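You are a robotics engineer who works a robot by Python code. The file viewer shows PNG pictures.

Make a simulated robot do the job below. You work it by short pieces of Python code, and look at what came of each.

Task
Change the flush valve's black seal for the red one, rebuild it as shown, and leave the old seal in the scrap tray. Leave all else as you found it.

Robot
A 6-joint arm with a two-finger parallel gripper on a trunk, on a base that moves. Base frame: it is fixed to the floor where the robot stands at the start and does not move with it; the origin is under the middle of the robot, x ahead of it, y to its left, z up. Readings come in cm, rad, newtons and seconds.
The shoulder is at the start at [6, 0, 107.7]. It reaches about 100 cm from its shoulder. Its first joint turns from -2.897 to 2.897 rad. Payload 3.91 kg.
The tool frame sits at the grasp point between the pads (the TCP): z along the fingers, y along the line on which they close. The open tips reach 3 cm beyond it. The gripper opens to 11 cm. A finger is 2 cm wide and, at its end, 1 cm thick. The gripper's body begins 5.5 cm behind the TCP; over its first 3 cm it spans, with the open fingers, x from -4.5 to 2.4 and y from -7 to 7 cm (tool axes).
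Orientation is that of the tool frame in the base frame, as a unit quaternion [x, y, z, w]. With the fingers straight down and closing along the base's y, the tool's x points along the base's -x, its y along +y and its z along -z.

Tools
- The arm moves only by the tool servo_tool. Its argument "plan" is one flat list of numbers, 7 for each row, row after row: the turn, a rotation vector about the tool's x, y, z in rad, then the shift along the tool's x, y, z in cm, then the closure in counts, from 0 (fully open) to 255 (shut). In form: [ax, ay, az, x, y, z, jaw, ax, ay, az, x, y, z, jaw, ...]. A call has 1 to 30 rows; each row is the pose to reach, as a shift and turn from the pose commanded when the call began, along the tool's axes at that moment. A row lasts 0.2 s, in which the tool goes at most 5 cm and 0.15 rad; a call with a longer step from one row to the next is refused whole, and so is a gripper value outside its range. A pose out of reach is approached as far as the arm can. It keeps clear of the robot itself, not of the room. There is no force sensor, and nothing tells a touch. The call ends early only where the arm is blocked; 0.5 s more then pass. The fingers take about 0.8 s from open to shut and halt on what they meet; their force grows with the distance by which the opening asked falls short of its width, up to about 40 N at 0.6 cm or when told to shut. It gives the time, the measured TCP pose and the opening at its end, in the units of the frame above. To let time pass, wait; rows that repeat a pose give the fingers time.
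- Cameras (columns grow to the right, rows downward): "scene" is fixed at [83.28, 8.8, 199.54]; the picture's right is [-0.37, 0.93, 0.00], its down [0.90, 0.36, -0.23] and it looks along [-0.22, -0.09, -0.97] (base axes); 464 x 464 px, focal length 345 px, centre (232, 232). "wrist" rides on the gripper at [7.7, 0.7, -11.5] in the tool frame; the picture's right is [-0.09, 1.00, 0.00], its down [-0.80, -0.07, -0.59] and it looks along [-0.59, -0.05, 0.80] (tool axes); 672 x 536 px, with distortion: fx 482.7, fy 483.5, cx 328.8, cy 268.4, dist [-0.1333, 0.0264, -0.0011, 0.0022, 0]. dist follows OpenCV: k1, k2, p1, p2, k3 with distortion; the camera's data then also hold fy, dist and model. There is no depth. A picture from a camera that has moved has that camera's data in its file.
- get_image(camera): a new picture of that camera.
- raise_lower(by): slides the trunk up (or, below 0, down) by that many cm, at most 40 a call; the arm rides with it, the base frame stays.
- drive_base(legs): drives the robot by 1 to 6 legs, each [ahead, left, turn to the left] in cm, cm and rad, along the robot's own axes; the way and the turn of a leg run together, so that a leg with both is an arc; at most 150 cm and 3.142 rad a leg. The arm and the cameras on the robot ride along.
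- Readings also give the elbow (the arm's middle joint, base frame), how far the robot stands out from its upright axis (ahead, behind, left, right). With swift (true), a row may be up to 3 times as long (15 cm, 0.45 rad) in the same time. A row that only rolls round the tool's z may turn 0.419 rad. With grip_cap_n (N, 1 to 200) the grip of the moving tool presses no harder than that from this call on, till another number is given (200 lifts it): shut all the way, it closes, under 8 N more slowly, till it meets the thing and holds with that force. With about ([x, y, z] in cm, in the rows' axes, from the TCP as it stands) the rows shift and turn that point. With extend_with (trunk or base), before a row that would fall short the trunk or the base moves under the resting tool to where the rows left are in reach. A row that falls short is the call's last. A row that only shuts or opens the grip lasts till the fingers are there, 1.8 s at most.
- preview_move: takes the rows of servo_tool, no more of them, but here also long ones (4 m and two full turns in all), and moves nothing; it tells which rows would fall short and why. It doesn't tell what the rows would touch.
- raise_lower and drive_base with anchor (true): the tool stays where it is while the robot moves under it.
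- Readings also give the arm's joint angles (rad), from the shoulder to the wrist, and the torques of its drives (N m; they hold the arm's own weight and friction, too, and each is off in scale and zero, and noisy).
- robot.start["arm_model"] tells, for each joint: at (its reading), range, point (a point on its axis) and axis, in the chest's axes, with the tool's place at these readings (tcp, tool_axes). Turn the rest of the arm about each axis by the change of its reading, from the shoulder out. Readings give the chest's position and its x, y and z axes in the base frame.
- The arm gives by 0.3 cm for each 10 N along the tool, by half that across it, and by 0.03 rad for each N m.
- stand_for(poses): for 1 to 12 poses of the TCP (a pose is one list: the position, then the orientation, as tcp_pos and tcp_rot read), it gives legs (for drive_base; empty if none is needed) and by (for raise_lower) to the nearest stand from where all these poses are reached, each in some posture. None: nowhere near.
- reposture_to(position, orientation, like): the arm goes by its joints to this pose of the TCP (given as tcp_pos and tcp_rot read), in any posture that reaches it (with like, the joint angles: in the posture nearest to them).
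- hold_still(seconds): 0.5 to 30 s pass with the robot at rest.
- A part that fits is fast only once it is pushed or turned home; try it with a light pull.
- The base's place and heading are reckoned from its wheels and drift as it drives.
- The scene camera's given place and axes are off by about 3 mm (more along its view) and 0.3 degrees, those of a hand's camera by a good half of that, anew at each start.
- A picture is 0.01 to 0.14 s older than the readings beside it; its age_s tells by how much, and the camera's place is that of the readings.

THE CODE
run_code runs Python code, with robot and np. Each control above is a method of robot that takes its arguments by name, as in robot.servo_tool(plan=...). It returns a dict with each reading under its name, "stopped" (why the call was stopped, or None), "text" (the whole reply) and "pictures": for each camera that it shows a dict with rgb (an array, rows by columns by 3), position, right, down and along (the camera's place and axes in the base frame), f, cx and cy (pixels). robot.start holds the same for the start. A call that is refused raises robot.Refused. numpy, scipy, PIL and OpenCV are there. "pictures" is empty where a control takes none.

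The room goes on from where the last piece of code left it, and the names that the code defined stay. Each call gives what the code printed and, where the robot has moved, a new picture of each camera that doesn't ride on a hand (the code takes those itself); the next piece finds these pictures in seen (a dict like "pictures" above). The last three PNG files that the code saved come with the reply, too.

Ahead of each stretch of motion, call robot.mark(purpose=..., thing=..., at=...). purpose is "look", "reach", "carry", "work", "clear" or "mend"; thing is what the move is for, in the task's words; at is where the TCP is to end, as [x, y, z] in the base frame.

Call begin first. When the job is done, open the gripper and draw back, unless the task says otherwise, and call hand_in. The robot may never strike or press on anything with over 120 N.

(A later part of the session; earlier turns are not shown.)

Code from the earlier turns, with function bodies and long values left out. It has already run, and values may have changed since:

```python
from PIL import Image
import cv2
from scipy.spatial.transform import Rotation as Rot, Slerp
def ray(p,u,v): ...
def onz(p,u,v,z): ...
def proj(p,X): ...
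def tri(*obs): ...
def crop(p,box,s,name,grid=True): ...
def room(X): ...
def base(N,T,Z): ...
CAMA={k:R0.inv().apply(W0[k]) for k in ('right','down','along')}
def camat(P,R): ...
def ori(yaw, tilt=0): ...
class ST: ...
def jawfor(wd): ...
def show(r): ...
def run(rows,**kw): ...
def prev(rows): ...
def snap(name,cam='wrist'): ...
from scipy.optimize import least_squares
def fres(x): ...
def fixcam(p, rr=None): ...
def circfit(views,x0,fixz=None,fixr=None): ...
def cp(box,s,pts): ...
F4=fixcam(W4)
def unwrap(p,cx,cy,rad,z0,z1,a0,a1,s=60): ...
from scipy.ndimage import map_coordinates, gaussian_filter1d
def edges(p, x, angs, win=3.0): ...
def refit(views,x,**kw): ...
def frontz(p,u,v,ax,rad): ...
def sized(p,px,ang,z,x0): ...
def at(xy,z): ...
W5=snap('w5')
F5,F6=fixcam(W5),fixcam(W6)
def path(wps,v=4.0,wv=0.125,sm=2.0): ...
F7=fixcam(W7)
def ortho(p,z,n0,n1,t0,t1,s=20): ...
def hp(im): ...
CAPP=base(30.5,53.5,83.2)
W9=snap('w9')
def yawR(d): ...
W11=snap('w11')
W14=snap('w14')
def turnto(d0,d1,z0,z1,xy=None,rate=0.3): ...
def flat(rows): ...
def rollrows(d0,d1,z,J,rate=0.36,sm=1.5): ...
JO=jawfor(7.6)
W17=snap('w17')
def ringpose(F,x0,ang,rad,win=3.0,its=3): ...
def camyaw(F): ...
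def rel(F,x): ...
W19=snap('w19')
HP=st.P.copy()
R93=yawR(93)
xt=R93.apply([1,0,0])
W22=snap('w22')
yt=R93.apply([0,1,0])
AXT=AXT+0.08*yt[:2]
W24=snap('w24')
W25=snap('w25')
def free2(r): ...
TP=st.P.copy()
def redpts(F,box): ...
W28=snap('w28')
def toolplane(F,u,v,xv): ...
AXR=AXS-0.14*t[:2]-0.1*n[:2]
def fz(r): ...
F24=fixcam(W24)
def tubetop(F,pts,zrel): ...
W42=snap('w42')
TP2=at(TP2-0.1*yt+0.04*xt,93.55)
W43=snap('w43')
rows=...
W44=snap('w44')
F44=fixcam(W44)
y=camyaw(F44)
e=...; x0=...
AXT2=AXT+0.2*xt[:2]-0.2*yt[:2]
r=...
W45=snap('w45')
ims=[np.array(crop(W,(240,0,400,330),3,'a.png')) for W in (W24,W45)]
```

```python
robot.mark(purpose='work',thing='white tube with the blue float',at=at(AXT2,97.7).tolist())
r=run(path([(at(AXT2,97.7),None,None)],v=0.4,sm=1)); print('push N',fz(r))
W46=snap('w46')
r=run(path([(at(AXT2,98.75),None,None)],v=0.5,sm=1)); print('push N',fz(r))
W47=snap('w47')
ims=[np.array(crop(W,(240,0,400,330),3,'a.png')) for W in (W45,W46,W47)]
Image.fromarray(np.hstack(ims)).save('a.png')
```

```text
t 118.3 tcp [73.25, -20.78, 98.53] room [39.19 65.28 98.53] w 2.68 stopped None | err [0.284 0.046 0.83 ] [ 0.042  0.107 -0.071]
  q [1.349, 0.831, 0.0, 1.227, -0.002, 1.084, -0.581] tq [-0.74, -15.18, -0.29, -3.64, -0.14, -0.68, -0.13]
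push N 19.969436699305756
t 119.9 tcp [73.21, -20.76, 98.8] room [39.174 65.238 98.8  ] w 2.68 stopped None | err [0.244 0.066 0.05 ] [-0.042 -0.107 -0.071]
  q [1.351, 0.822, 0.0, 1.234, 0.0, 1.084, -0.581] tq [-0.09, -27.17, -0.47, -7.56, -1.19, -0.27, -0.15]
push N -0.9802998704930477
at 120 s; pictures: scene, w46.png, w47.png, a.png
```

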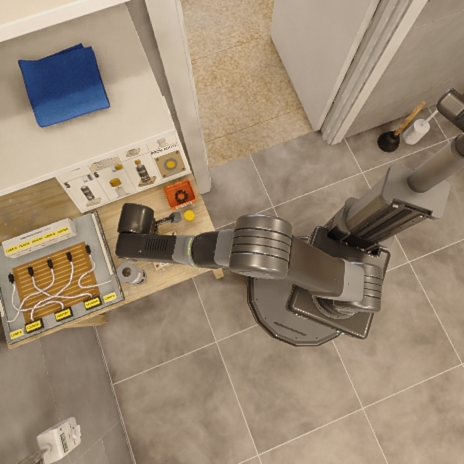

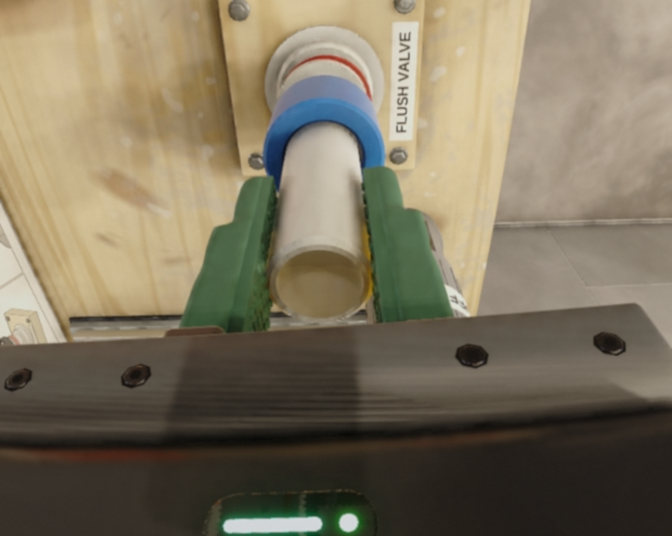

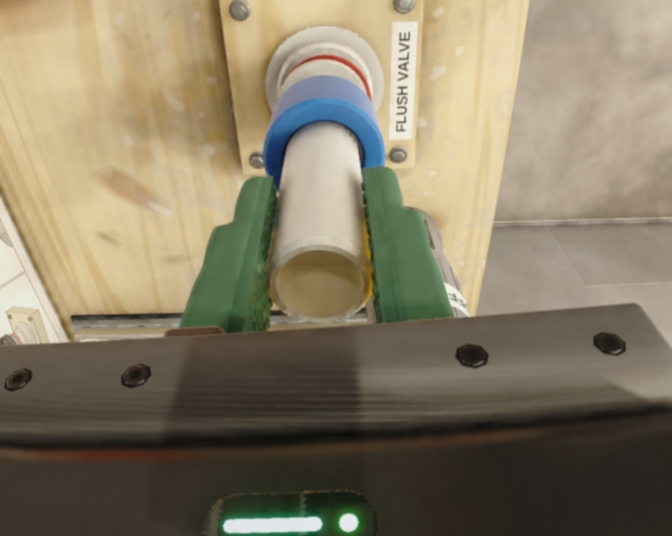

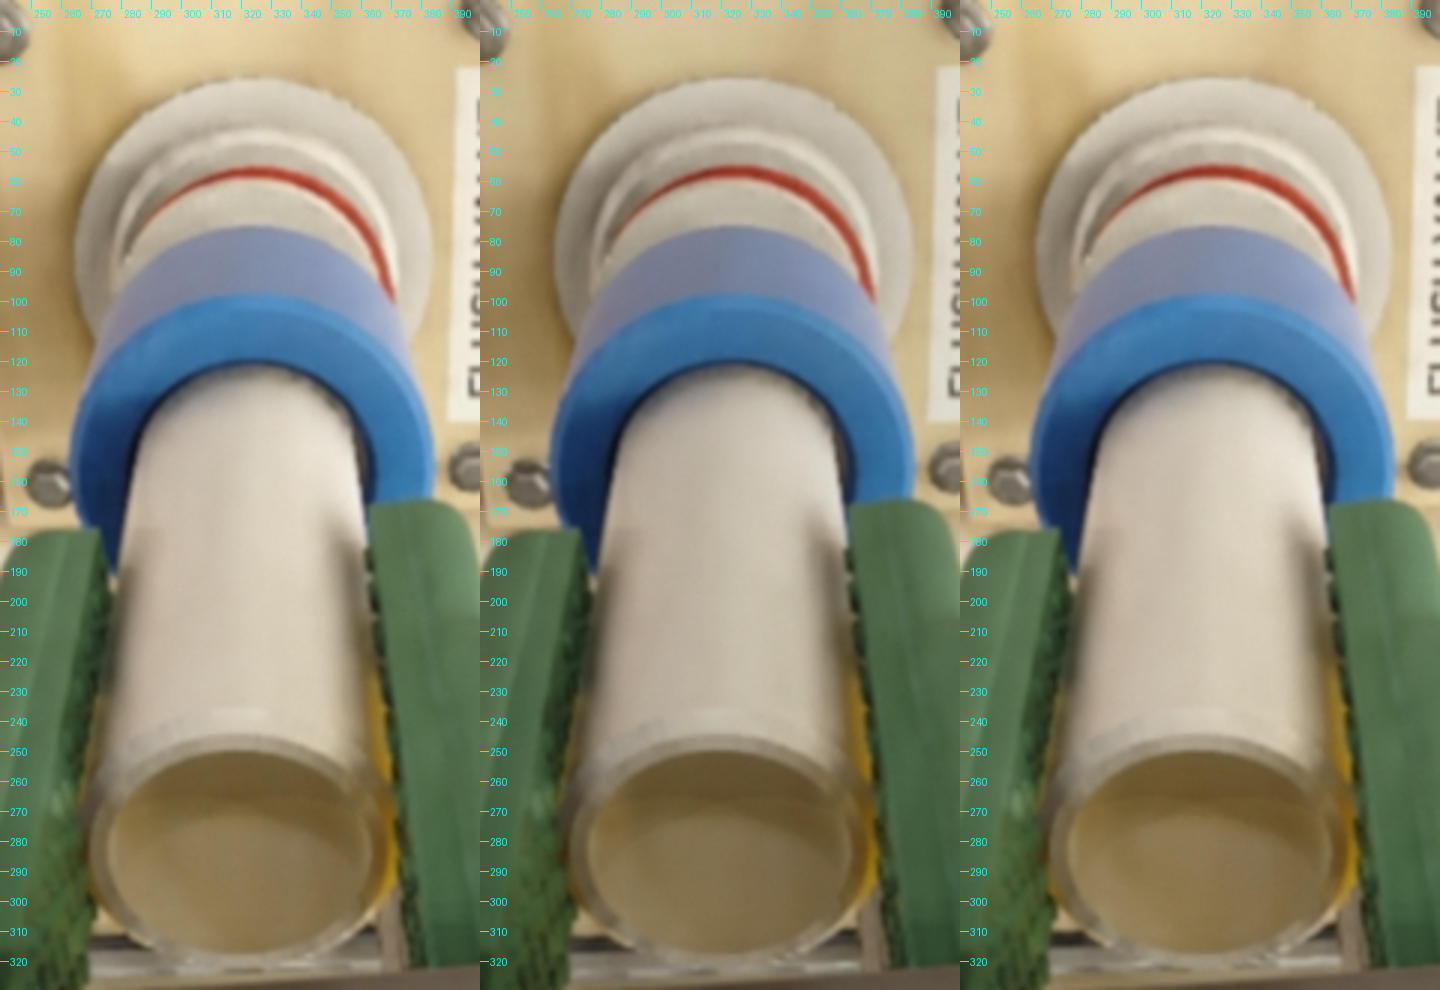

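```python
def regpose(Fa,Fb,regions):
    # pose of camera b that best matches picture a on horizontal planes; regions: (u0,v0,u1,v1,z) in picture a
    def band(im):
        g=np.log(im.astype(np.float32).mean(2)+20); return cv2.GaussianBlur(g,(0,0),1.2)-cv2.GaussianBlur(g,(0,0),5)
    A,B=band(Fa['rgb']),band(Fb['rgb']); X=[];val=[]
    K=np.array([[Fa['f'],0,Fa['cx']],[0,Fa['fy'],Fa['cy']],[0,0,1]])
    for u0,v0,u1,v1,z in regions:
        U,V=np.meshgrid(np.arange(u0,u1,2.),np.arange(v0,v1,2.)); uv=np.stack([U.ravel(),V.ravel()],1)
        xy=cv2.undistortPointsIter(uv[:,None],K,np.array(Fa['dist'],float),None,None,(3,50,1e-9))[:,0]
        d=Fa['along']+xy[:,:1]*Fa['right']+xy[:,1:]*Fa['down']; X.append(Fa['position']+d*((z-Fa['position'][2])/d[:,2:])); val.append(A[V.ravel().astype(int),U.ravel().astype(int)])
    X=np.vstack(X);val=np.concatenate(val)
    def res(x):
        cc=dict(Fa); dR=Rot.from_rotvec(x[3:]/30); cc['position']=Fa['position']+x[:3]
        for k in CAMA: cc[k]=dR.apply(Fa[k])
        q=proj(cc,X); return map_coordinates(B,[q[:,1],q[:,0]],order=1,mode='nearest')-val
    f=least_squares(res,np.zeros(6),loss='soft_l1',f_scale=0.02,diff_step=None,x_scale=0.1,jac=lambda x:np.stack([(res(x+0.01*e)-res(x-0.01*e))/0.02 for e in np.eye(6)],1))
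    x=f.x; dR=Rot.from_rotvec(x[3:]/30); dt=x[:3]+dR.apply(Fa['tcp']-Fa['position'])-(Fa['tcp']-Fa['position'])
    return dt,np.degrees(x[3:]/30),float(np.std(f.fun)/np.std(val))
regs=[(40,5,205,170,80),(90,170,160,260,80),(228,3,262,170,82.1),(388,3,418,160,82.1),(430,5,505,160,80),(440,160,485,200,80)]
for nm,W in (('25',W25),('45',W45),('46',W46),('47',W47)):
    print(nm,regpose(F24,fixcam(W),regs))
```

```text
25 (array([ 0.103, -0.039,  0.776]), array([-0.015,  0.019, -0.011]), 0.2254544198513031)
45 (array([-0.029, -0.08 , -0.026]), array([-0.014, -0.081, -0.148]), 0.17575110495090485)
46 (array([ 0.001, -0.127, -0.086]), array([ 0.084, -0.026, -0.141]), 0.19030344486236572)
47 (array([-0.027, -0.089,  0.129]), array([ 0.009, -0.052, -0.131]), 0.18869219720363617)
at 120 s; pictures: none, as the robot has not moved
```

```python
F22=fixcam(W22); y=camyaw(F22); HANG=np.r_[np.arange(-70,71,5.),np.arange(120,241,5.)]
x,e,rl=ringpose(F22,np.r_[F22['tcp'][:2],F22['tcp'][2]-0.7,2.97],y+HANG,2.97,6); print(x,e,rl)
HP2=at(HP+(rl[0]+0.03)*xt+(rl[1]-0.01)*yt,93.75-(rl[2]-0.4)); print(HP2)
robot.mark(purpose='clear',thing='white tube with the blue float',at=at(AXT2,104.5).tolist())
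r=run([(at(AXT2,98.45),R93,255),(at(AXT2,98.45),R93,jawfor(5.0))])
W48=snap('w48')
rows=path([(at(AXT2,105),None,jawfor(5.6),3),(at(HP2,104),None,jawfor(7.8),3.5),(at(HP2,97),None,None,3.5),(HP2,None,None,2)],sm=1.6)
robot.mark(purpose='reach',thing='grey housing',at=HP2.tolist())
r=run(rows)
W49=snap('w49'); F49=fixcam(W49)
print(ringpose(F49,np.r_[F49['tcp'][:2],F49['tcp'][2]-0.4,2.97],y+HANG,2.97,6))
```

```text
[ 85.324 -26.091  92.853   2.97 ] 0.033587123762104036 [0.219 0.039 0.68 ]
[ 85.245 -26.075  93.47 ]
t 120.8 tcp [72.97, -20.63, 98.47] room [39.088 64.979 98.47 ] w 5.02 stopped None | err [0.004 0.196 0.02 ] [-0.042 -0.107 -0.071]
  q [1.353, 0.824, 0.0, 1.239, 0.0, 1.075, -0.583] tq [-1.12, -26.03, -0.55, -7.01, -0.92, 0.03, -0.09]
t 123.8 tcp [85.31, -26.16, 93.46] room [44.302 77.456 93.46 ] w 7.78 stopped None | err [ 0.065 -0.085 -0.01 ] [ 0.042  0.107 -0.071]
  q [1.19, 1.049, 0.0, 0.948, -0.003, 1.143, -0.421] tq [-0.79, -30.38, -0.5, -7.4, -0.85, -0.03, -0.12]
(array([ 85.304, -26.182,  92.937,   2.97 ]), 0.018373203086446875, array([-0.048,  0.192,  0.361]))
at 124 s; pictures: scene, w48.png, w49.png
```

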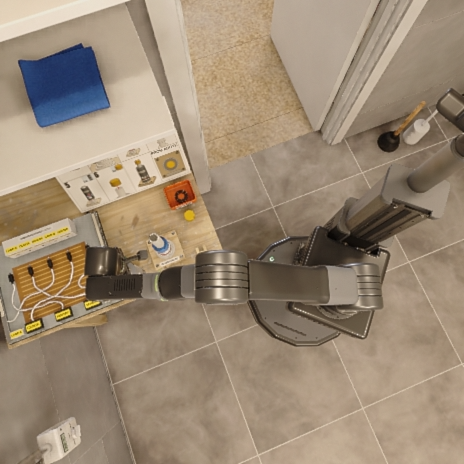

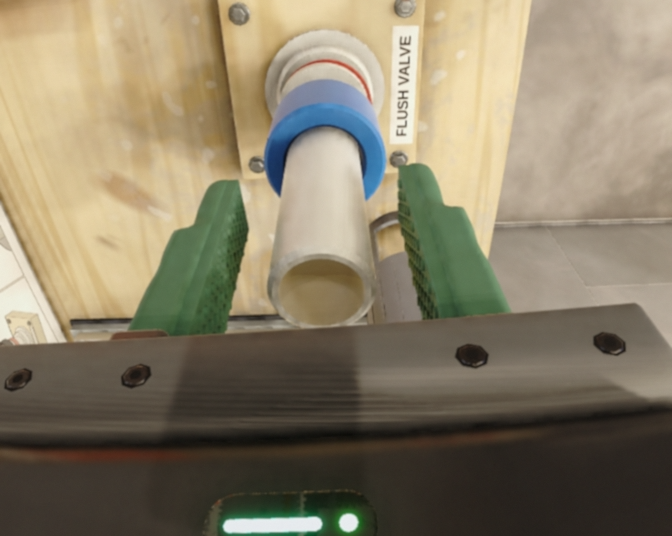

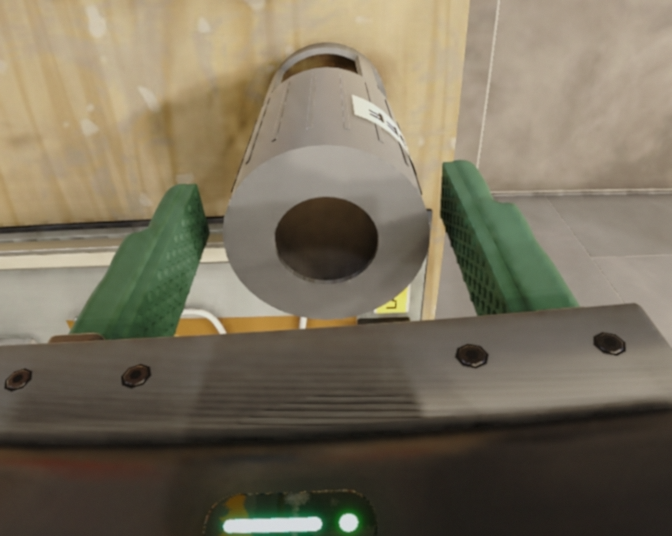

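```python
HP2=HP2+0.15*yt
r=run([(HP2,R93,jawfor(7.0)),(HP2,R93,255)])
W50=snap('w50'); F50=fixcam(W50)
print(ringpose(F50,np.r_[F50['tcp'][:2],F50['tcp'][2]-0.4,2.97],y+HANG,2.97,6))
AXV=base(39.13,65.38,0)[:2]
robot.mark(purpose='carry',thing='grey housing',at=at(AXV,96).tolist())
rows=path([(at(HP2,114.6),None,None,3.8),(at(AXV,115.0),None,None,3.2),(at(AXV,114.2),None,None,0.8),(at(AXV,106.5),None,None,2.0)],sm=1.5)
for P,R,J in rows: print(room(P),end=' ')
r=run(rows); print('push N',fz(r))
W51=snap('w51'); F51=fixcam(W51); F19=fixcam(W19)
for nm,F,zc in (('19',F19,107),('51',F51,106.5)):
    x0=np.r_[F['tcp'][:2],82.3,3.35]
    for it in range(3): x0,e=circfit([(F,edges(F,x0,y+np.arange(-85,86,5.),4 if it==0 else 2))],x0,fixz=F['tcp'][2]-(zc-82.35),fixr=3.36)
    print(nm,'flange',x0,e,rel(F,x0),ringpose(F,np.r_[F['tcp'][:2],F['tcp'][2]-0.6,2.97],y+HANG,2.97,7)[2])
ims=[np.array(crop(W,(240,0,400,280),3.6,'a.png')) for W in (W19,W51)]
Image.fromarray(np.hstack(ims)).save('a.png')
```

```text
t 124.9 tcp [85.47, -25.94, 93.46] room [44.569 77.406 93.46 ] w 5.86 stopped None | err [ 0.123  0.025 -0.01 ] [ 0.084  0.213 -0.071]
  q [1.187, 1.047, 0.0, 0.949, -0.003, 1.145, -0.417] tq [-0.6, -31.5, -0.72, -7.45, -0.87, -0.05, -0.16]
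(array([ 85.339, -26.   ,  92.842,   2.97 ]), 0.015461252175958083, array([0.052, 0.012, 0.397]))
[44.462 77.34  94.626] [44.462 77.34  97.775] [ 44.462  77.34  101.352] [ 44.462  77.34  104.93 ] [ 44.462  77.34  108.507] [ 44.456  77.326 112.067] [ 43.992  76.284 114.324] [ 42.872  73.773 114.719] [ 41.646  71.023 114.811] [ 40.42   68.272 114.903] [ 39.419  66.028 114.84 ] [ 39.13   65.38  114.109] [ 39.13   65.38  112.532] [ 39.13   65.38  110.649] [ 39.13   65.38  108.766] [ 39.13   65.38  107.108] [ 39.13  65.38 106.5 ] t 128.8 tcp [73.26, -20.91, 106.52] room [ 39.108  65.382 106.52 ] w 5.86 stopped None | err [-0.015 -0.016  0.02 ] [ 0.191  0.171 -0.071]
  q [1.347, 0.735, 0.0, 1.148, -0.003, 1.258, -0.578] tq [-1.62, -25.7, -0.55, -8.63, -0.89, -0.1, -0.12]
push N -0.5374869959128749
19 flange [ 73.031 -20.925  82.271   3.36 ] 0.014632446857163415 [ 0.136 -0.036 24.65 ] [0.229 0.036 0.341]
51 flange [ 73.103 -20.834  82.202   3.36 ] 0.016026105592867552 [-0.043  0.023 24.15 ] [0.049 0.008 0.404]
at 129 s; pictures: scene, w50.png, w51.png, a.png
```

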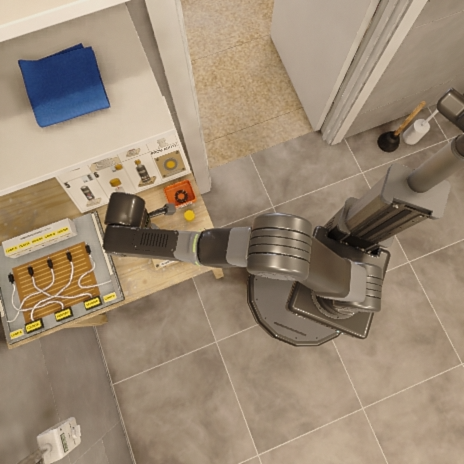

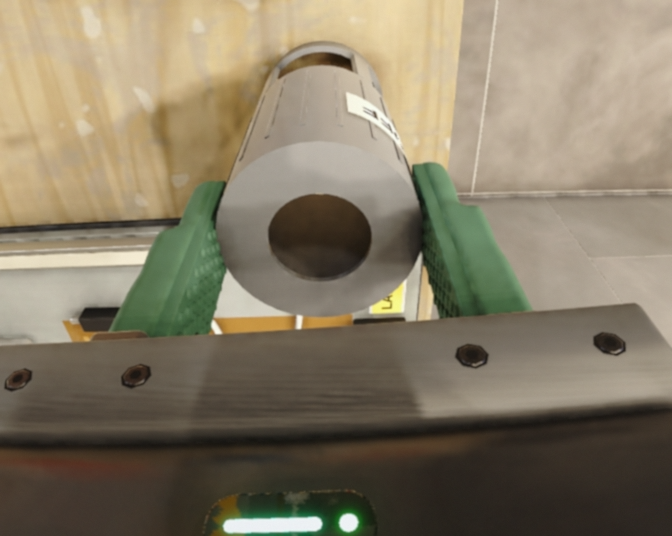

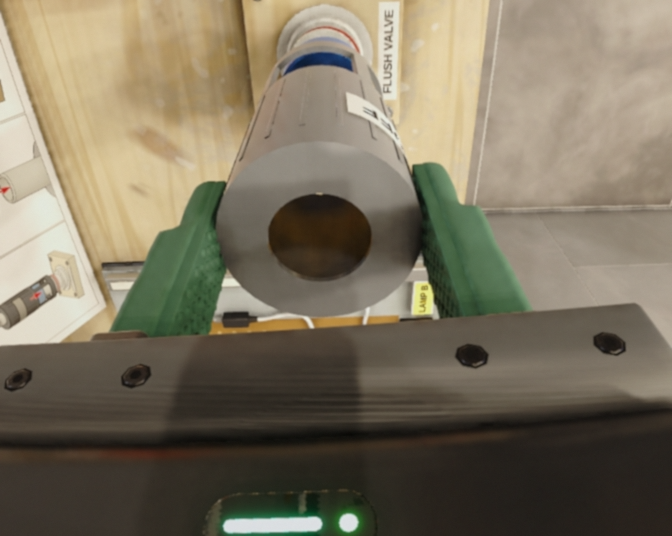

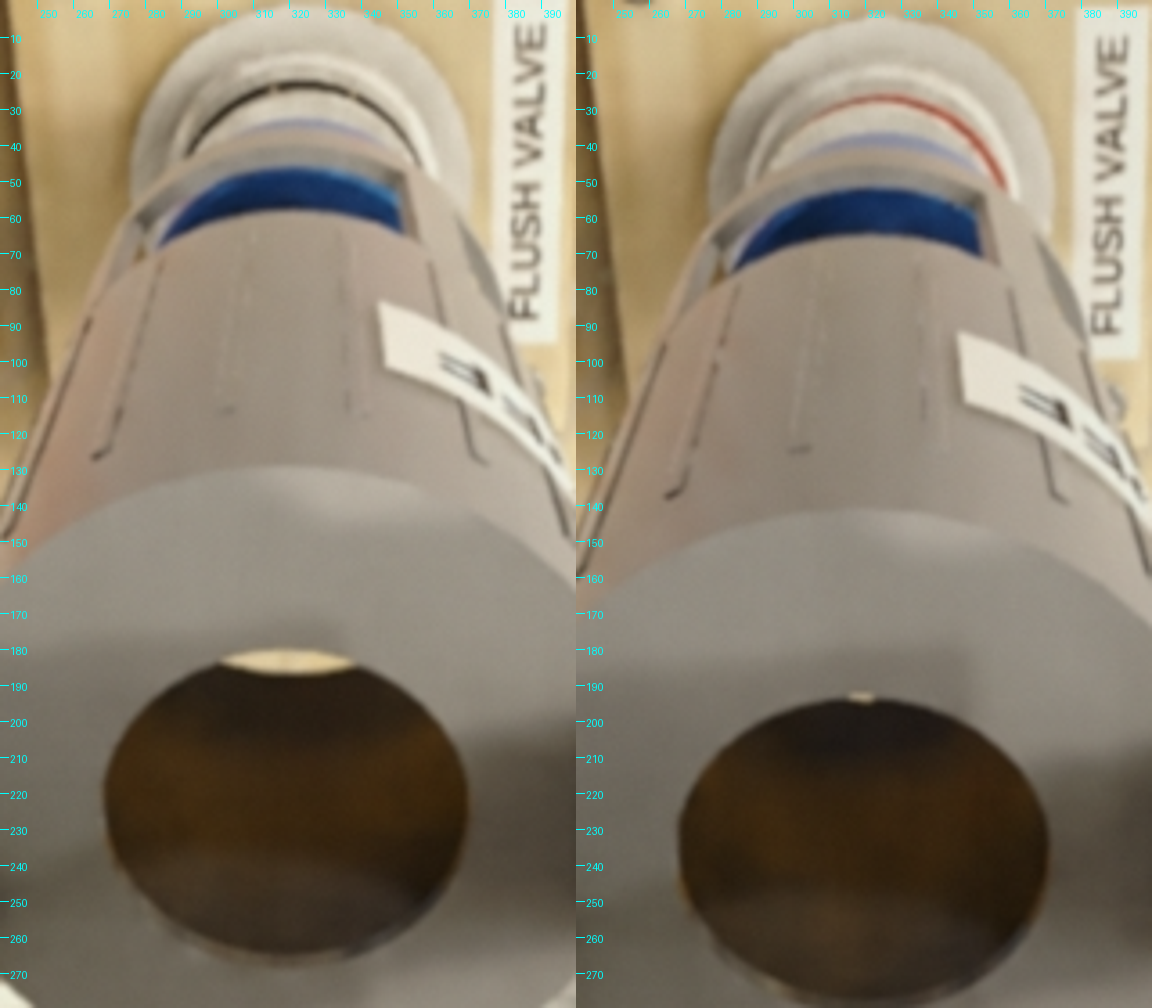

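```python
AXV=AXV-0.06*xt[:2]
for wp in ([(103.8,0.8)],[(101.3,1.5),(99.7,0.6)],[(97.3,0.9)],[(95.95,0.5)]):
    r=run(path([(at(AXV,z),None,None,v) for z,v in wp],sm=1.2)); print('push N',fz(r))
    if fz(r)>7: break
W52=snap('w52'); F52=fixcam(W52)
print(F52['tcp'],ringpose(F52,np.r_[F52['tcp'][:2],F52['tcp'][2]-0.4,2.97],y+np.r_[np.arange(-70,71,5.),120,125,130,-120,-125,-130],2.97,6))
ims=[np.array(crop(W,(240,0,400,340),3,'a.png')) for W in (W14,W17,W52)]
Image.fromarray(np.hstack(ims)).save('a.png')
```

```text
t 130.0 tcp [73.38, -20.85, 103.91] room [ 39.237  65.42  103.91 ] w 5.86 stopped None | err [0.062 0.085 0.11 ] [ 0.191  0.171 -0.071]
  q [1.346, 0.763, 0.0, 1.178, -0.003, 1.201, -0.576] tq [-1.03, -25.95, -0.48, -7.58, -0.89, -0.09, -0.16]
push N -0.24050828535419336
t 131.6 tcp [73.46, -20.95, 99.8] room [39.227 65.548 99.8  ] w 5.86 stopped None | err [ 0.142 -0.015  0.1  ] [ 0.191  0.171 -0.071]
  q [1.346, 0.815, 0.0, 1.216, -0.003, 1.112, -0.576] tq [-1.12, -27.11, -0.67, -7.34, -0.84, -0.11, -0.11]
push N -0.9603845011754307
t 132.8 tcp [73.3, -20.99, 97.28] room [39.083 65.468 97.28 ] w 5.86 stopped None | err [-0.018 -0.055 -0.02 ] [ 0.191  0.171 -0.071]
  q [1.346, 0.85, 0.0, 1.232, -0.003, 1.061, -0.576] tq [-0.67, -27.71, -0.37, -7.15, -0.81, -0.16, -0.15]
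push N -1.1776691205579104
t 133.7 tcp [73.48, -20.96, 96.1] room [39.234 65.569 96.1  ] w 5.86 stopped None | err [ 0.162 -0.025  0.15 ] [ 0.191  0.171 -0.071]
  q [1.346, 0.864, 0.0, 1.243, -0.003, 1.035, -0.578] tq [-1.71, -24.0, -0.5, -6.04, -0.64, -0.33, -0.13]
push N 5.4961176750037986
[ 73.169 -20.995  96.076] (array([ 73.135, -20.942,  95.7  ,   2.97 ]), 0.018002566920145964, array([0.059, 0.015, 0.377]))
at 134 s; pictures: scene, w52.png, a.png
```

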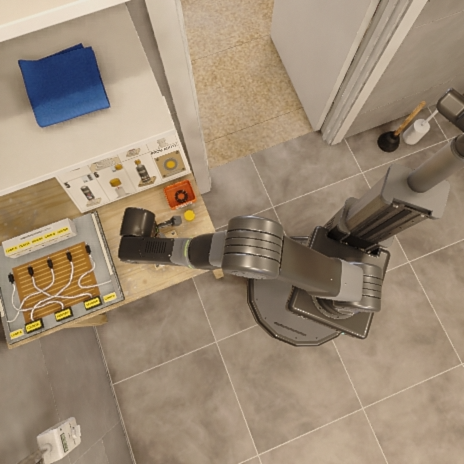

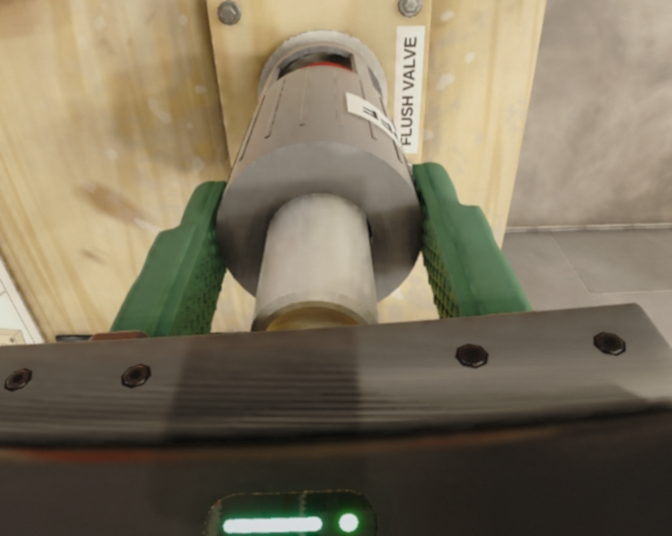

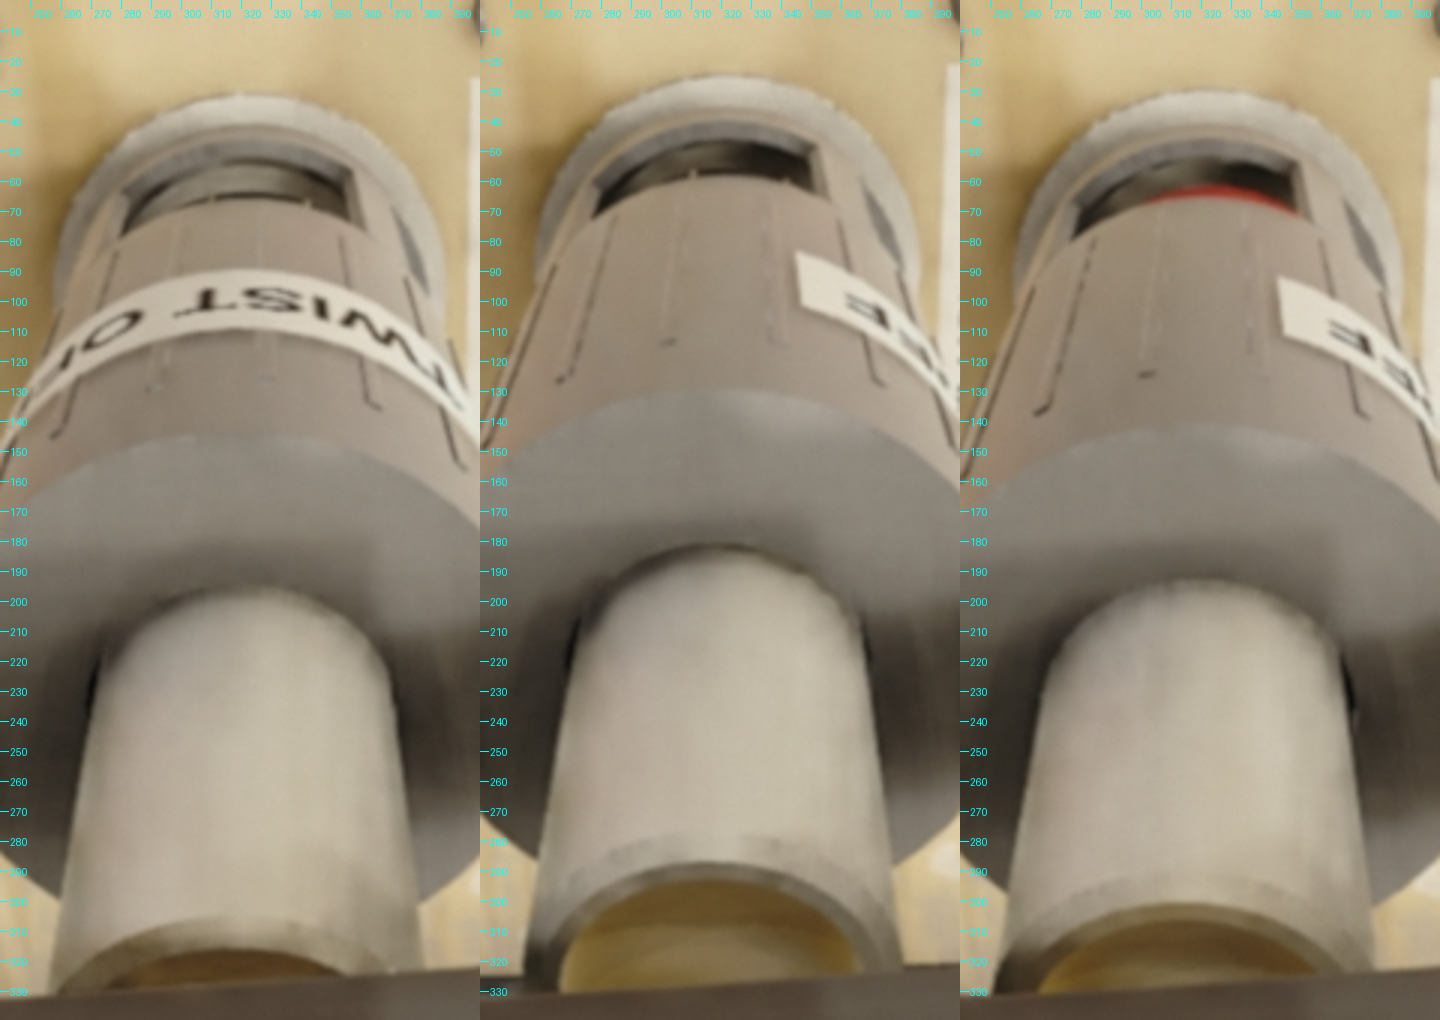

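```python
robot.mark(purpose='work',thing='grey housing',at=at(AXV,95.65).tolist())
rows=path([(at(AXV,95.85),yawR(80),None),(at(AXV,95.79),yawR(25),None),(at(AXV,95.72),yawR(-35),None),(at(AXV,95.65),yawR(-95),None)],wv=0.14,sm=1.5)
r=run(rows); print('push N',fz(r))
W53=snap('w53'); F53=fixcam(W53); y=camyaw(F53)
TANG=np.r_[np.arange(-70,71,5.),120,125,130,-120,-125,-130]
print(F53['tcp'],ringpose(F53,np.r_[F53['tcp'][:2],F53['tcp'][2]-0.4,2.97],y+TANG,2.97,6))
ims=[np.array(crop(W,(240,0,400,340),3,'a.png')) for W in (W11,W52,W53)]
Image.fromarray(np.hstack(ims)).save('a.png')
```

```text
t 139.2 tcp [73.3, -20.92, 95.93] room [39.131 65.417 95.93 ] w 5.86 stopped None | err [-0.018  0.015  0.28 ] [-0.049 -0.103 -0.079]
  q [1.347, 0.867, 0.0, 1.244, 0.0, 1.026, 2.702] tq [-1.1, -23.15, -0.48, -5.3, -0.34, -0.2, -0.12]
push N 7.02803774399223
[ 73.392 -20.836  95.723] (array([ 73.422, -20.891,  95.354,   2.97 ]), 0.015592020593134632, array([0.06 , 0.012, 0.369]))
at 139 s; pictures: scene, w53.png, a.png
```

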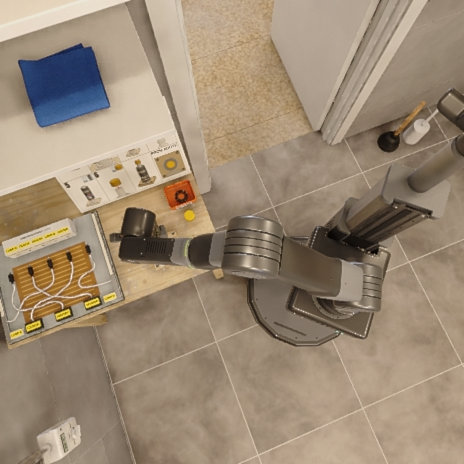

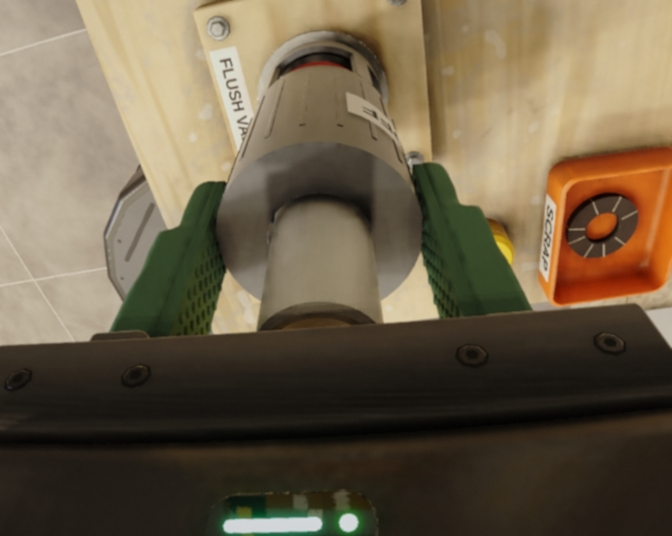

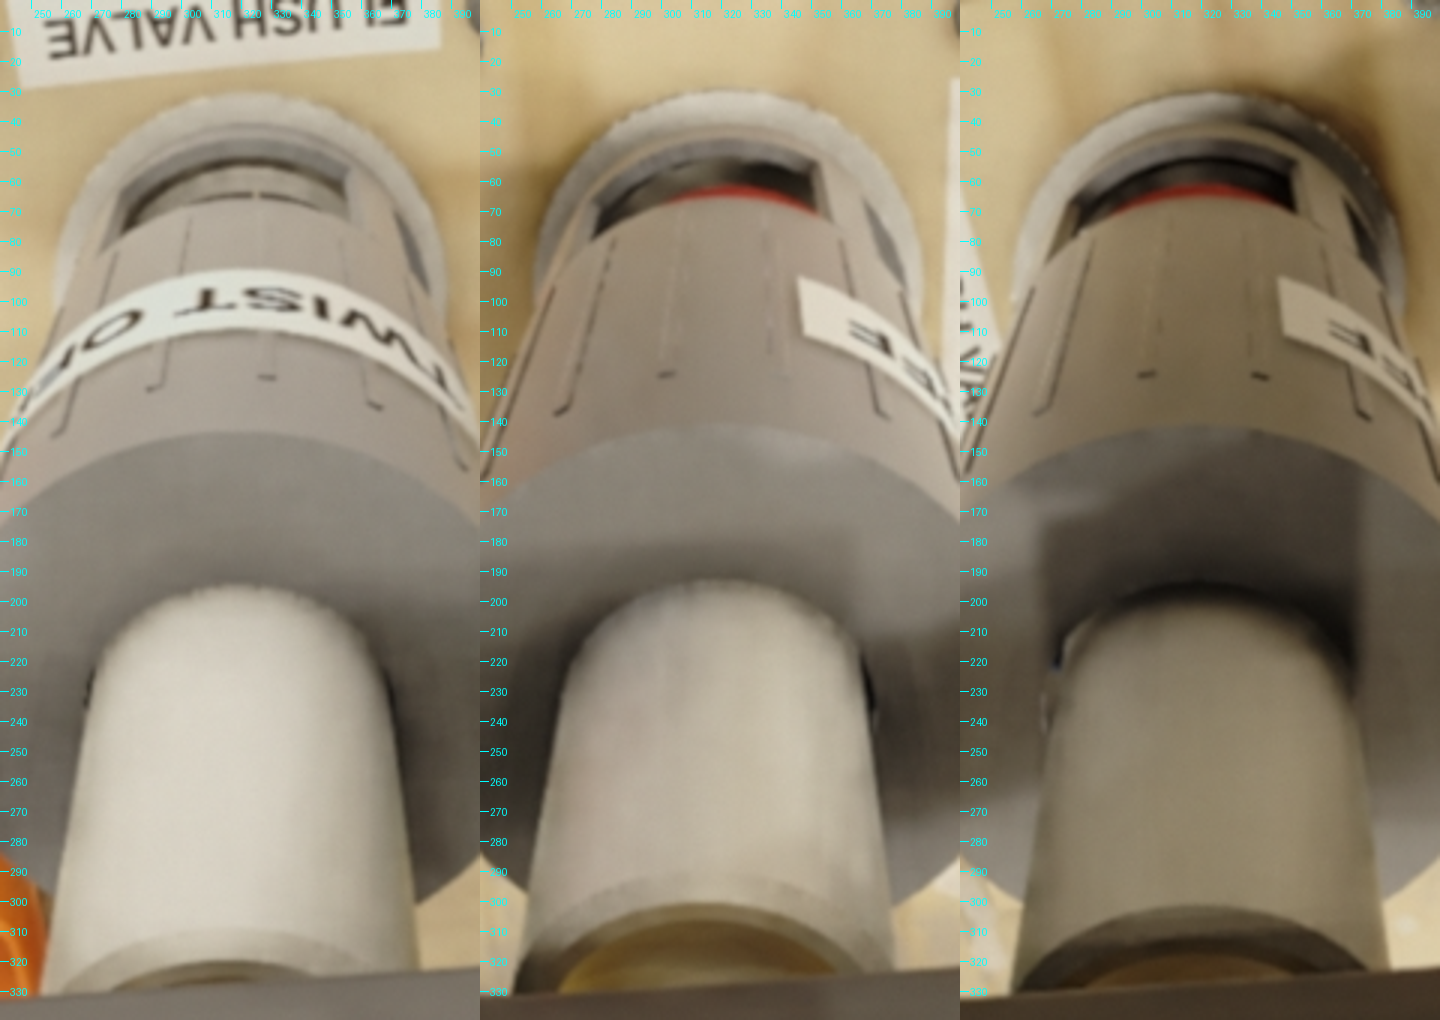

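```python
AXH=AXV.copy()
robot.mark(purpose='work',thing='grey housing',at=at(AXV,95.5).tolist())
rows=[(at(AXV,95.8),yawR(-95),255),(at(AXV,95.8),yawR(-95),JO)]+rollrows(-95,125,95.8,JO)
r=run(rows)
r=run([(at(AXV,95.8),yawR(125),255)])
W54=snap('w54')
r=run(path([(at(AXV,95.66),yawR(105),None),(at(AXV,95.6),yawR(50),None),(at(AXV,95.54),yawR(-5),None)],wv=0.14,sm=1.5)); print('push N',fz(r))
d=-5
while abs(r['joint torques'][6]+0.13)<0.3 and d>-70:
    d-=16; r=run(path([(at(AXV,95.54+0.4*(d+5)/360),yawR(d),None)],wv=0.1,sm=1)); print(d,'total',188+125-d,'push N',fz(r))
W55=snap('w55'); F55=fixcam(W55); y=camyaw(F55)
print(F55['tcp'],ringpose(F55,np.r_[F55['tcp'][:2],F55['tcp'][2]-0.4,2.97],y+TANG,2.97,6))
ims=[np.array(crop(W,(240,0,400,340),3,'a.png')) for W in (W11,W54,W55)]
Image.fromarray(np.hstack(ims)).save('a.png')
```

```text
t 142.9 tcp [73.29, -20.9, 95.91] room [39.137 65.395 95.91 ] w 7.54 stopped None | err [-0.028  0.035  0.11 ] [-0.136 -0.217  0.331]
  q [1.347, 0.866, 0.0, 1.248, 0.002, 1.023, -1.143] tq [-0.58, -26.83, -0.37, -6.97, -0.91, 0.0, -0.13]
t 144.1 tcp [73.35, -20.93, 95.92] room [39.16  65.458 95.92 ] w 5.82 stopped None | err [0.032 0.005 0.12 ] [-0.011 -0.114  0.331]
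  q [1.347, 0.867, 0.0, 1.244, 0.0, 1.026, -1.143] tq [0.25, -25.53, -0.55, -6.24, -0.99, -0.04, -0.14]
t 148.0 tcp [73.23, -20.94, 95.68] room [39.066 65.383 95.68 ] w 5.82 stopped None | err [-0.088 -0.005  0.14 ] [ 0.07   0.146 -0.101]
  q [1.346, 0.869, 0.0, 1.246, -0.003, 1.023, 1.136] tq [-3.29, -25.84, -0.63, -5.69, 0.18, 0.26, -0.11]
push N 2.425419715981794
t 149.1 tcp [73.23, -20.92, 95.66] room [39.079 65.369 95.66 ] w 5.82 stopped None | err [-0.088  0.015  0.138] [-0.023  0.112  0.069]
  q [1.346, 0.869, 0.0, 1.246, -0.003, 1.023, 1.41] tq [-3.61, -25.96, -0.64, -5.08, -0.08, 0.12, -0.07]
-21 total 334 push N 2.2185231642576544
t 150.3 tcp [73.22, -20.92, 95.63] room [39.072 65.362 95.63 ] w 5.82 stopped None | err [-0.098  0.015  0.126] [0.107 0.121 0.224]
  q [1.346, 0.873, 0.0, 1.244, -0.003, 1.025, 1.686] tq [-3.5, -23.77, -0.51, -6.36, 0.36, -0.23, 0.07]
-37 total 350 push N 6.103480605287145
t 151.3 tcp [73.47, -20.86, 95.63] room [39.296 65.489 95.63 ] w 5.91 stopped None | err [0.152 0.075 0.143] [0.018 0.229 2.119]
  q [1.346, 0.873, 0.0, 1.244, -0.003, 1.025, 1.936] tq [-0.61, -23.66, -0.34, -6.21, 0.04, -0.3, 0.79]
-53 total 366 push N 6.293135777700937
[ 73.388 -20.96   95.507] (array([ 73.358, -20.977,  95.153,   2.97 ]), 0.01556789199778322, array([-0.026,  0.021,  0.354]))
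at 151 s; pictures: scene, w54.png, w55.png, a.png
```

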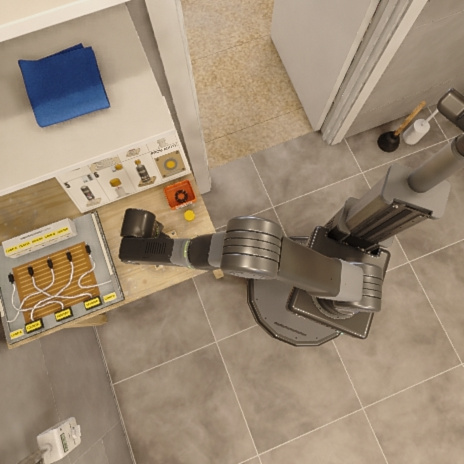

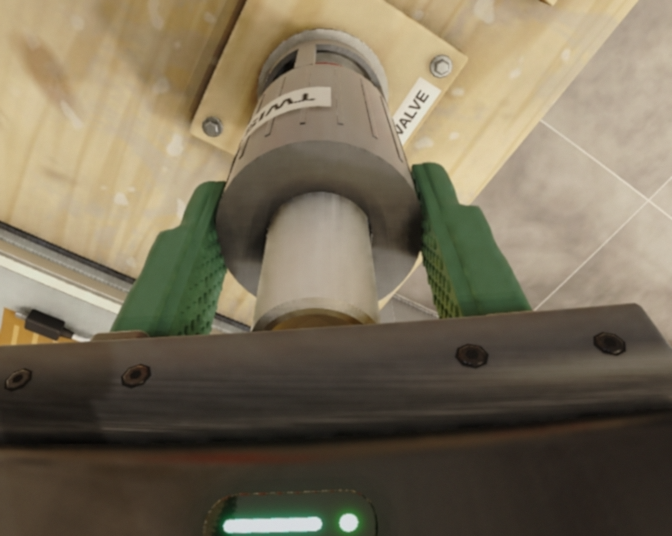

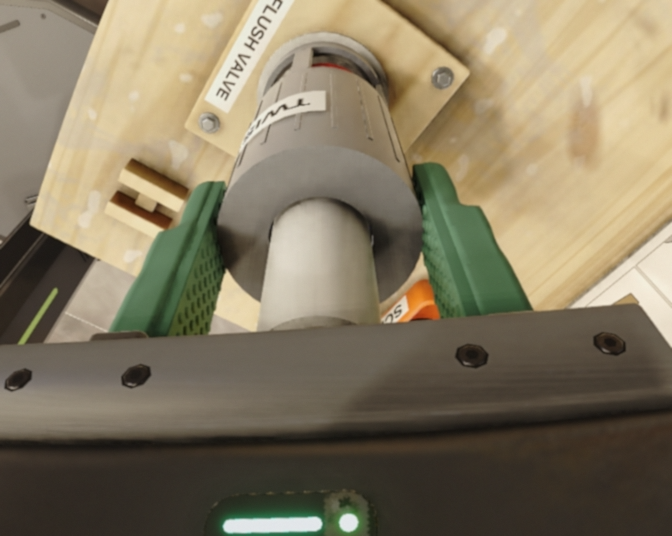

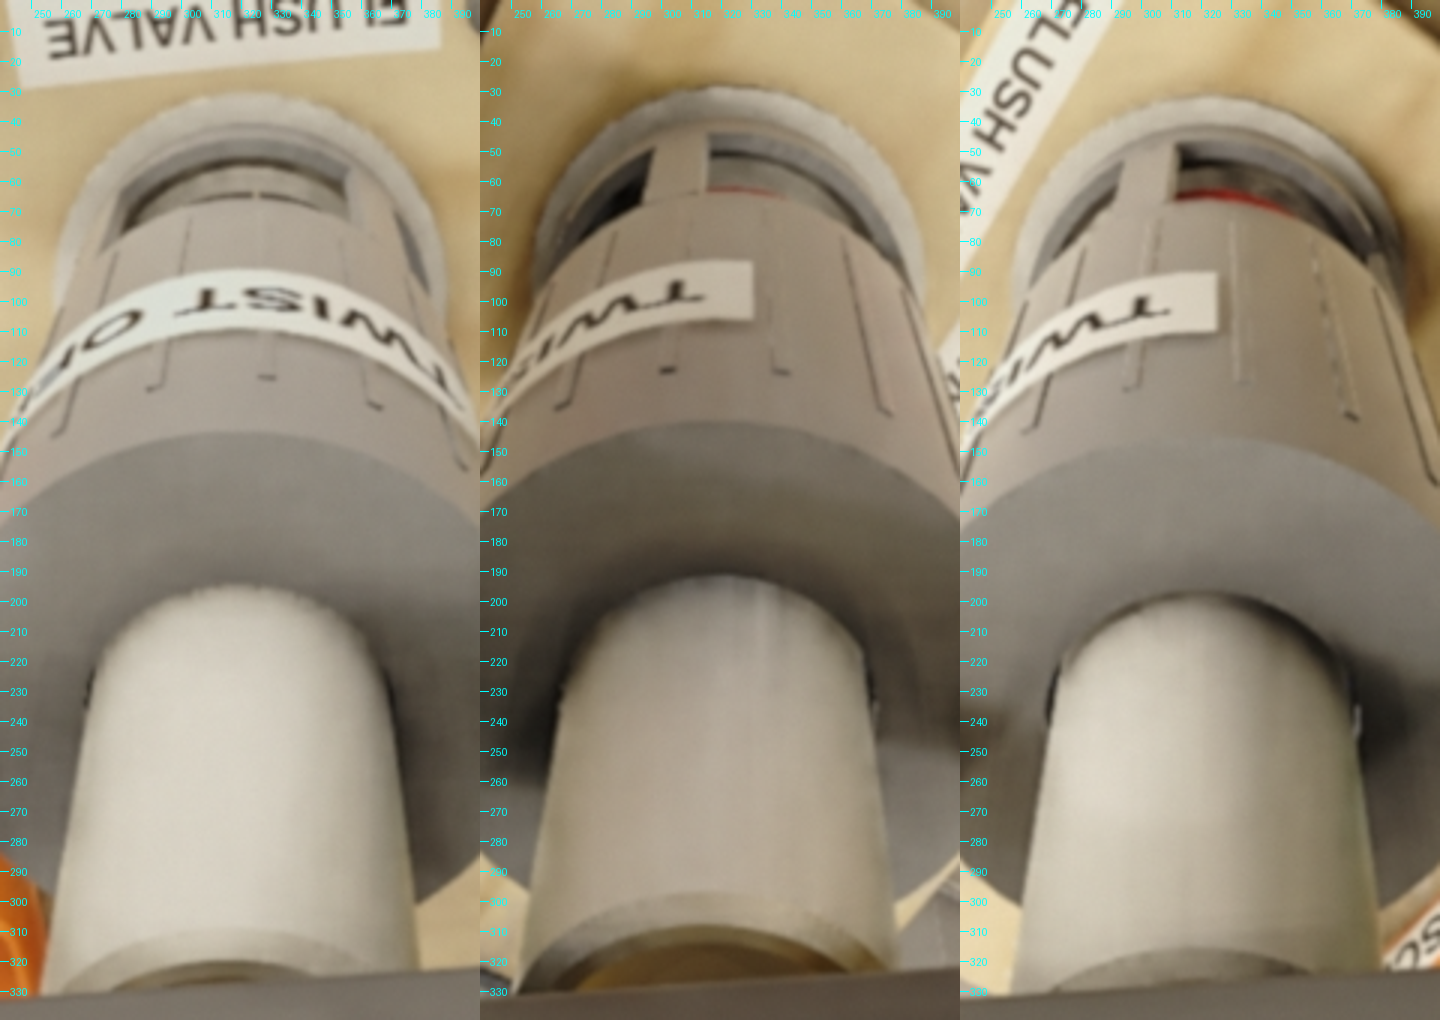

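```python
def labelang(F,u,v):
    x,e,_=ringpose(F,np.r_[F['tcp'][:2],F['tcp'][2]-0.4,2.97],camyaw(F)+TANG,2.97,6)
    o,dd=ray(F,u,v); z=frontz(F,u,v,x,3.0); X=o+dd*(z-o[2])/dd[2]; return np.degrees(np.arctan2(X[1]-x[1],X[0]-x[0])),z
print(labelang(fixcam(W54),330.6,96),labelang(F55,325.3,100),camyaw(F55))
r=run(path([(at(AXV,95.5),yawR(-61),None)],wv=0.05,sm=1)); print('push N',fz(r))
W56=snap('w56'); F56=fixcam(W56)
r=run(path([(at(AXV,95.95),yawR(-59.5),None)],v=0.25,sm=1)); print('push N',fz(r))
W57=snap('w57')
print(camyaw(F56))
ims=[np.array(crop(W,(240,0,400,160),3,'a.png')) for W in (W55,W56,W57)]
Image.fromarray(np.hstack(ims)).save('a.png')
```

```text
(np.float64(157.4765287956633), np.float64(91.64927375011288)) (np.float64(-15.239073592722555), np.float64(91.57535180832976)) -7.156494557925407
t 152.3 tcp [73.47, -20.85, 95.59] room [39.302 65.482 95.59 ] w 5.9 stopped None | err [0.152 0.085 0.09 ] [-0.096  0.13   2.409]
  q [1.344, 0.871, 0.0, 1.248, -0.003, 1.021, 2.073] tq [-0.41, -23.67, -0.19, -5.04, 0.28, 0.12, 0.91]
push N 6.2017949084828405
t 153.2 tcp [73.46, -20.87, 95.59] room [39.281 65.49  95.59 ] w 5.89 stopped None | err [ 0.142  0.065 -0.36 ] [-0.098  0.129  0.795]
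  q [1.346, 0.869, 0.0, 1.25, -0.003, 1.019, 2.072] tq [0.16, -32.86, -0.62, -8.33, -1.28, 0.05, 0.3]
push N -9.704180012529736
-14.942011893057337
at 153 s; pictures: scene, w56.png, w57.png, a.png
```

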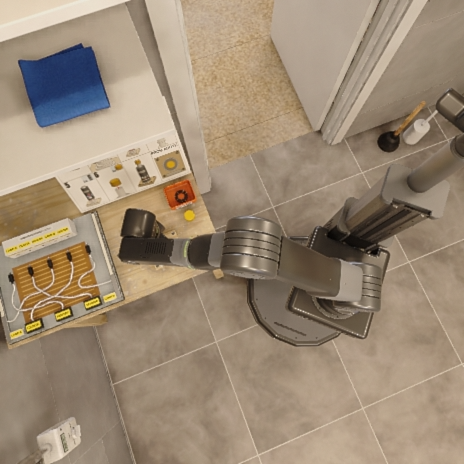

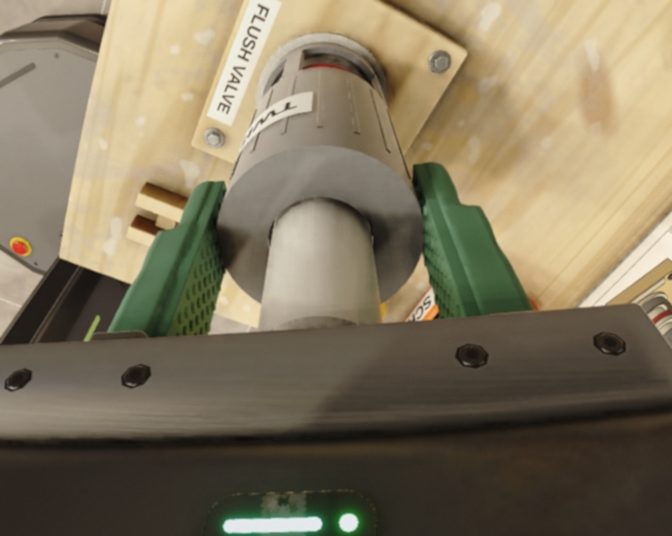

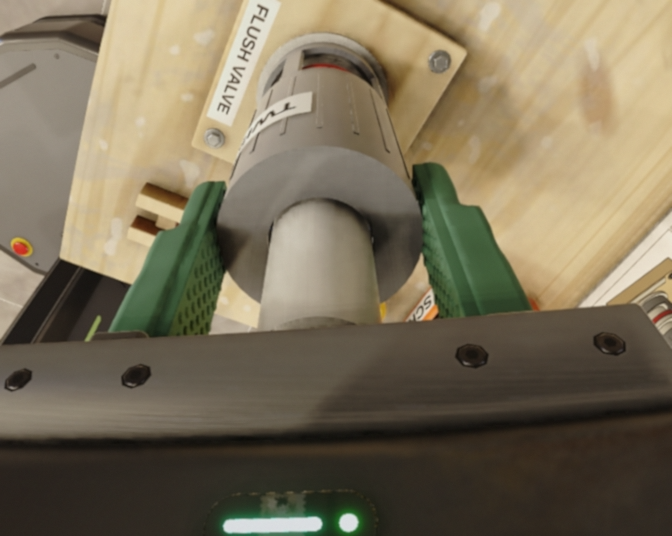

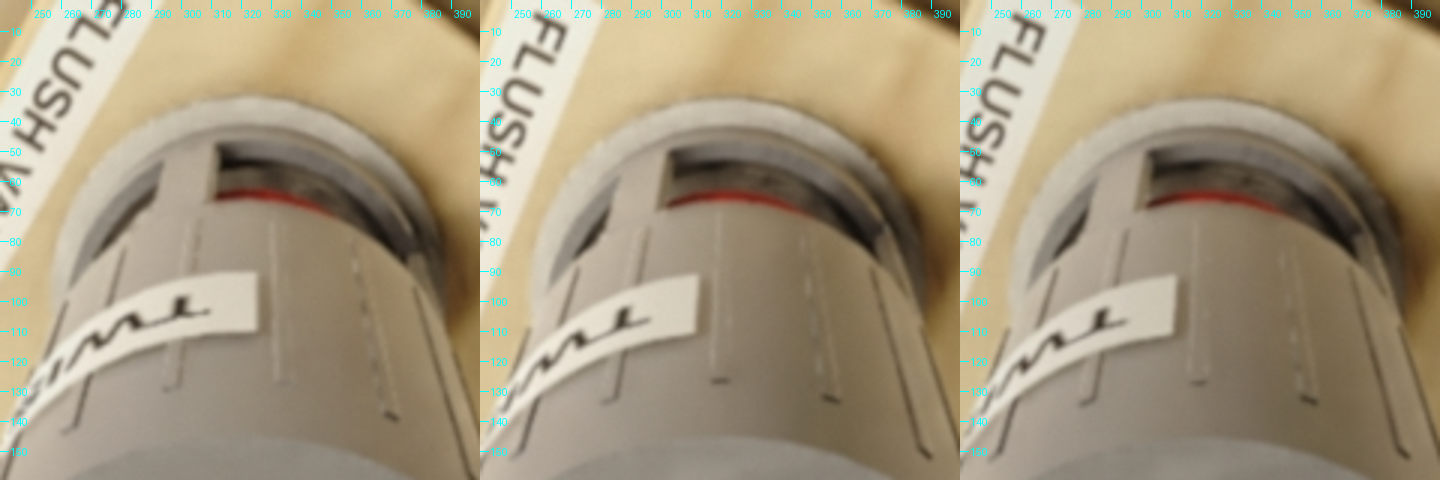

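```python
robot.mark(purpose='clear',thing='grey housing',at=at(AXV,104.5).tolist())
r=run([(at(AXV,95.6),yawR(-58.8),255),(at(AXV,95.6),yawR(-58.8),JO)])
W58=snap('w58')
CP2=at(CAPP,83.3)
rows=path([(at(AXV,104.8),yawR(-40),None,3.5),(base(31.5,55,104.3),yawR(0),jawfor(5.8)),(at(CP2,98),None,None),(at(CP2,86.5),None,None),(CP2,None,None,1.6)],v=4,sm=1.6)
prev(rows)
robot.mark(purpose='reach',thing='yellow cap',at=CP2.tolist())
r=run(rows)
W59=snap('w59'); F59=fixcam(W59); F9=fixcam(W9)
CANG=np.arange(-75,76,5.)
def cappose(F,dz):
    y=camyaw(F); x=np.r_[F['tcp'][:2],F['tcp'][2]-dz,1.62]
    return ringpose(F,x,y+np.r_[np.arange(-85,86,5.),170,175,180,185,190],1.62,4)
for nm,F,dz in (('4',F4,.6),('5',F5,.7),('7',F7,.7),('9',F9,.9),('59',F59,.9)): print(nm,cappose(F,dz))
ims=[np.array(crop(W,(220,120,420,300),2.4,'a.png')) for W in (W5,W9,W59)]
Image.fromarray(np.hstack(ims)).save('a.png')
```

```text
t 154.2 tcp [73.43, -20.87, 95.64] room [39.26  65.469 95.64 ] w 7.6 stopped None | err [0.112 0.065 0.04 ] [-0.099  0.128  0.095]
  q [1.346, 0.871, 0.0, 1.246, -0.003, 1.023, 2.072] tq [-1.2, -27.13, -0.53, -6.67, -0.78, -0.13, -0.13]
17 rows: every row is in reach
t 157.9 tcp [58.93, -18.05, 83.38] room [30.617 53.49  83.38 ] w 5.78 stopped None | err [0.078 0.087 0.08 ] [ 0.255 -0.02  -0.206]
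  q [1.595, 1.037, 0.0, 1.365, -0.002, 0.744, 0.798] tq [-0.93, -27.86, -0.65, -4.38, -0.54, -0.07, -0.16]
4 (array([ 73.201, -20.998, 100.613,   1.62 ]), 0.013333114870489948, array([-0.079,  0.05 ,  0.657]))
5 (array([ 73.141, -20.874, 100.723,   1.62 ]), 0.012885525351816477, array([-0.14 ,  0.001,  0.833]))
7 (array([ 58.758, -18.142,  86.581,   1.62 ]), 0.01355440557974003, array([-0.054,  0.011,  0.642]))
9 (array([ 58.879, -18.183,  82.279,   1.62 ]), 0.014853307609474519, array([-0.036,  0.031,  0.876]))
59 (array([ 58.96 , -18.031,  82.556,   1.62 ]), 0.037989062534609916, array([0.152, 0.069, 0.666]))
at 158 s; pictures: scene, w58.png, w59.png, a.png
```

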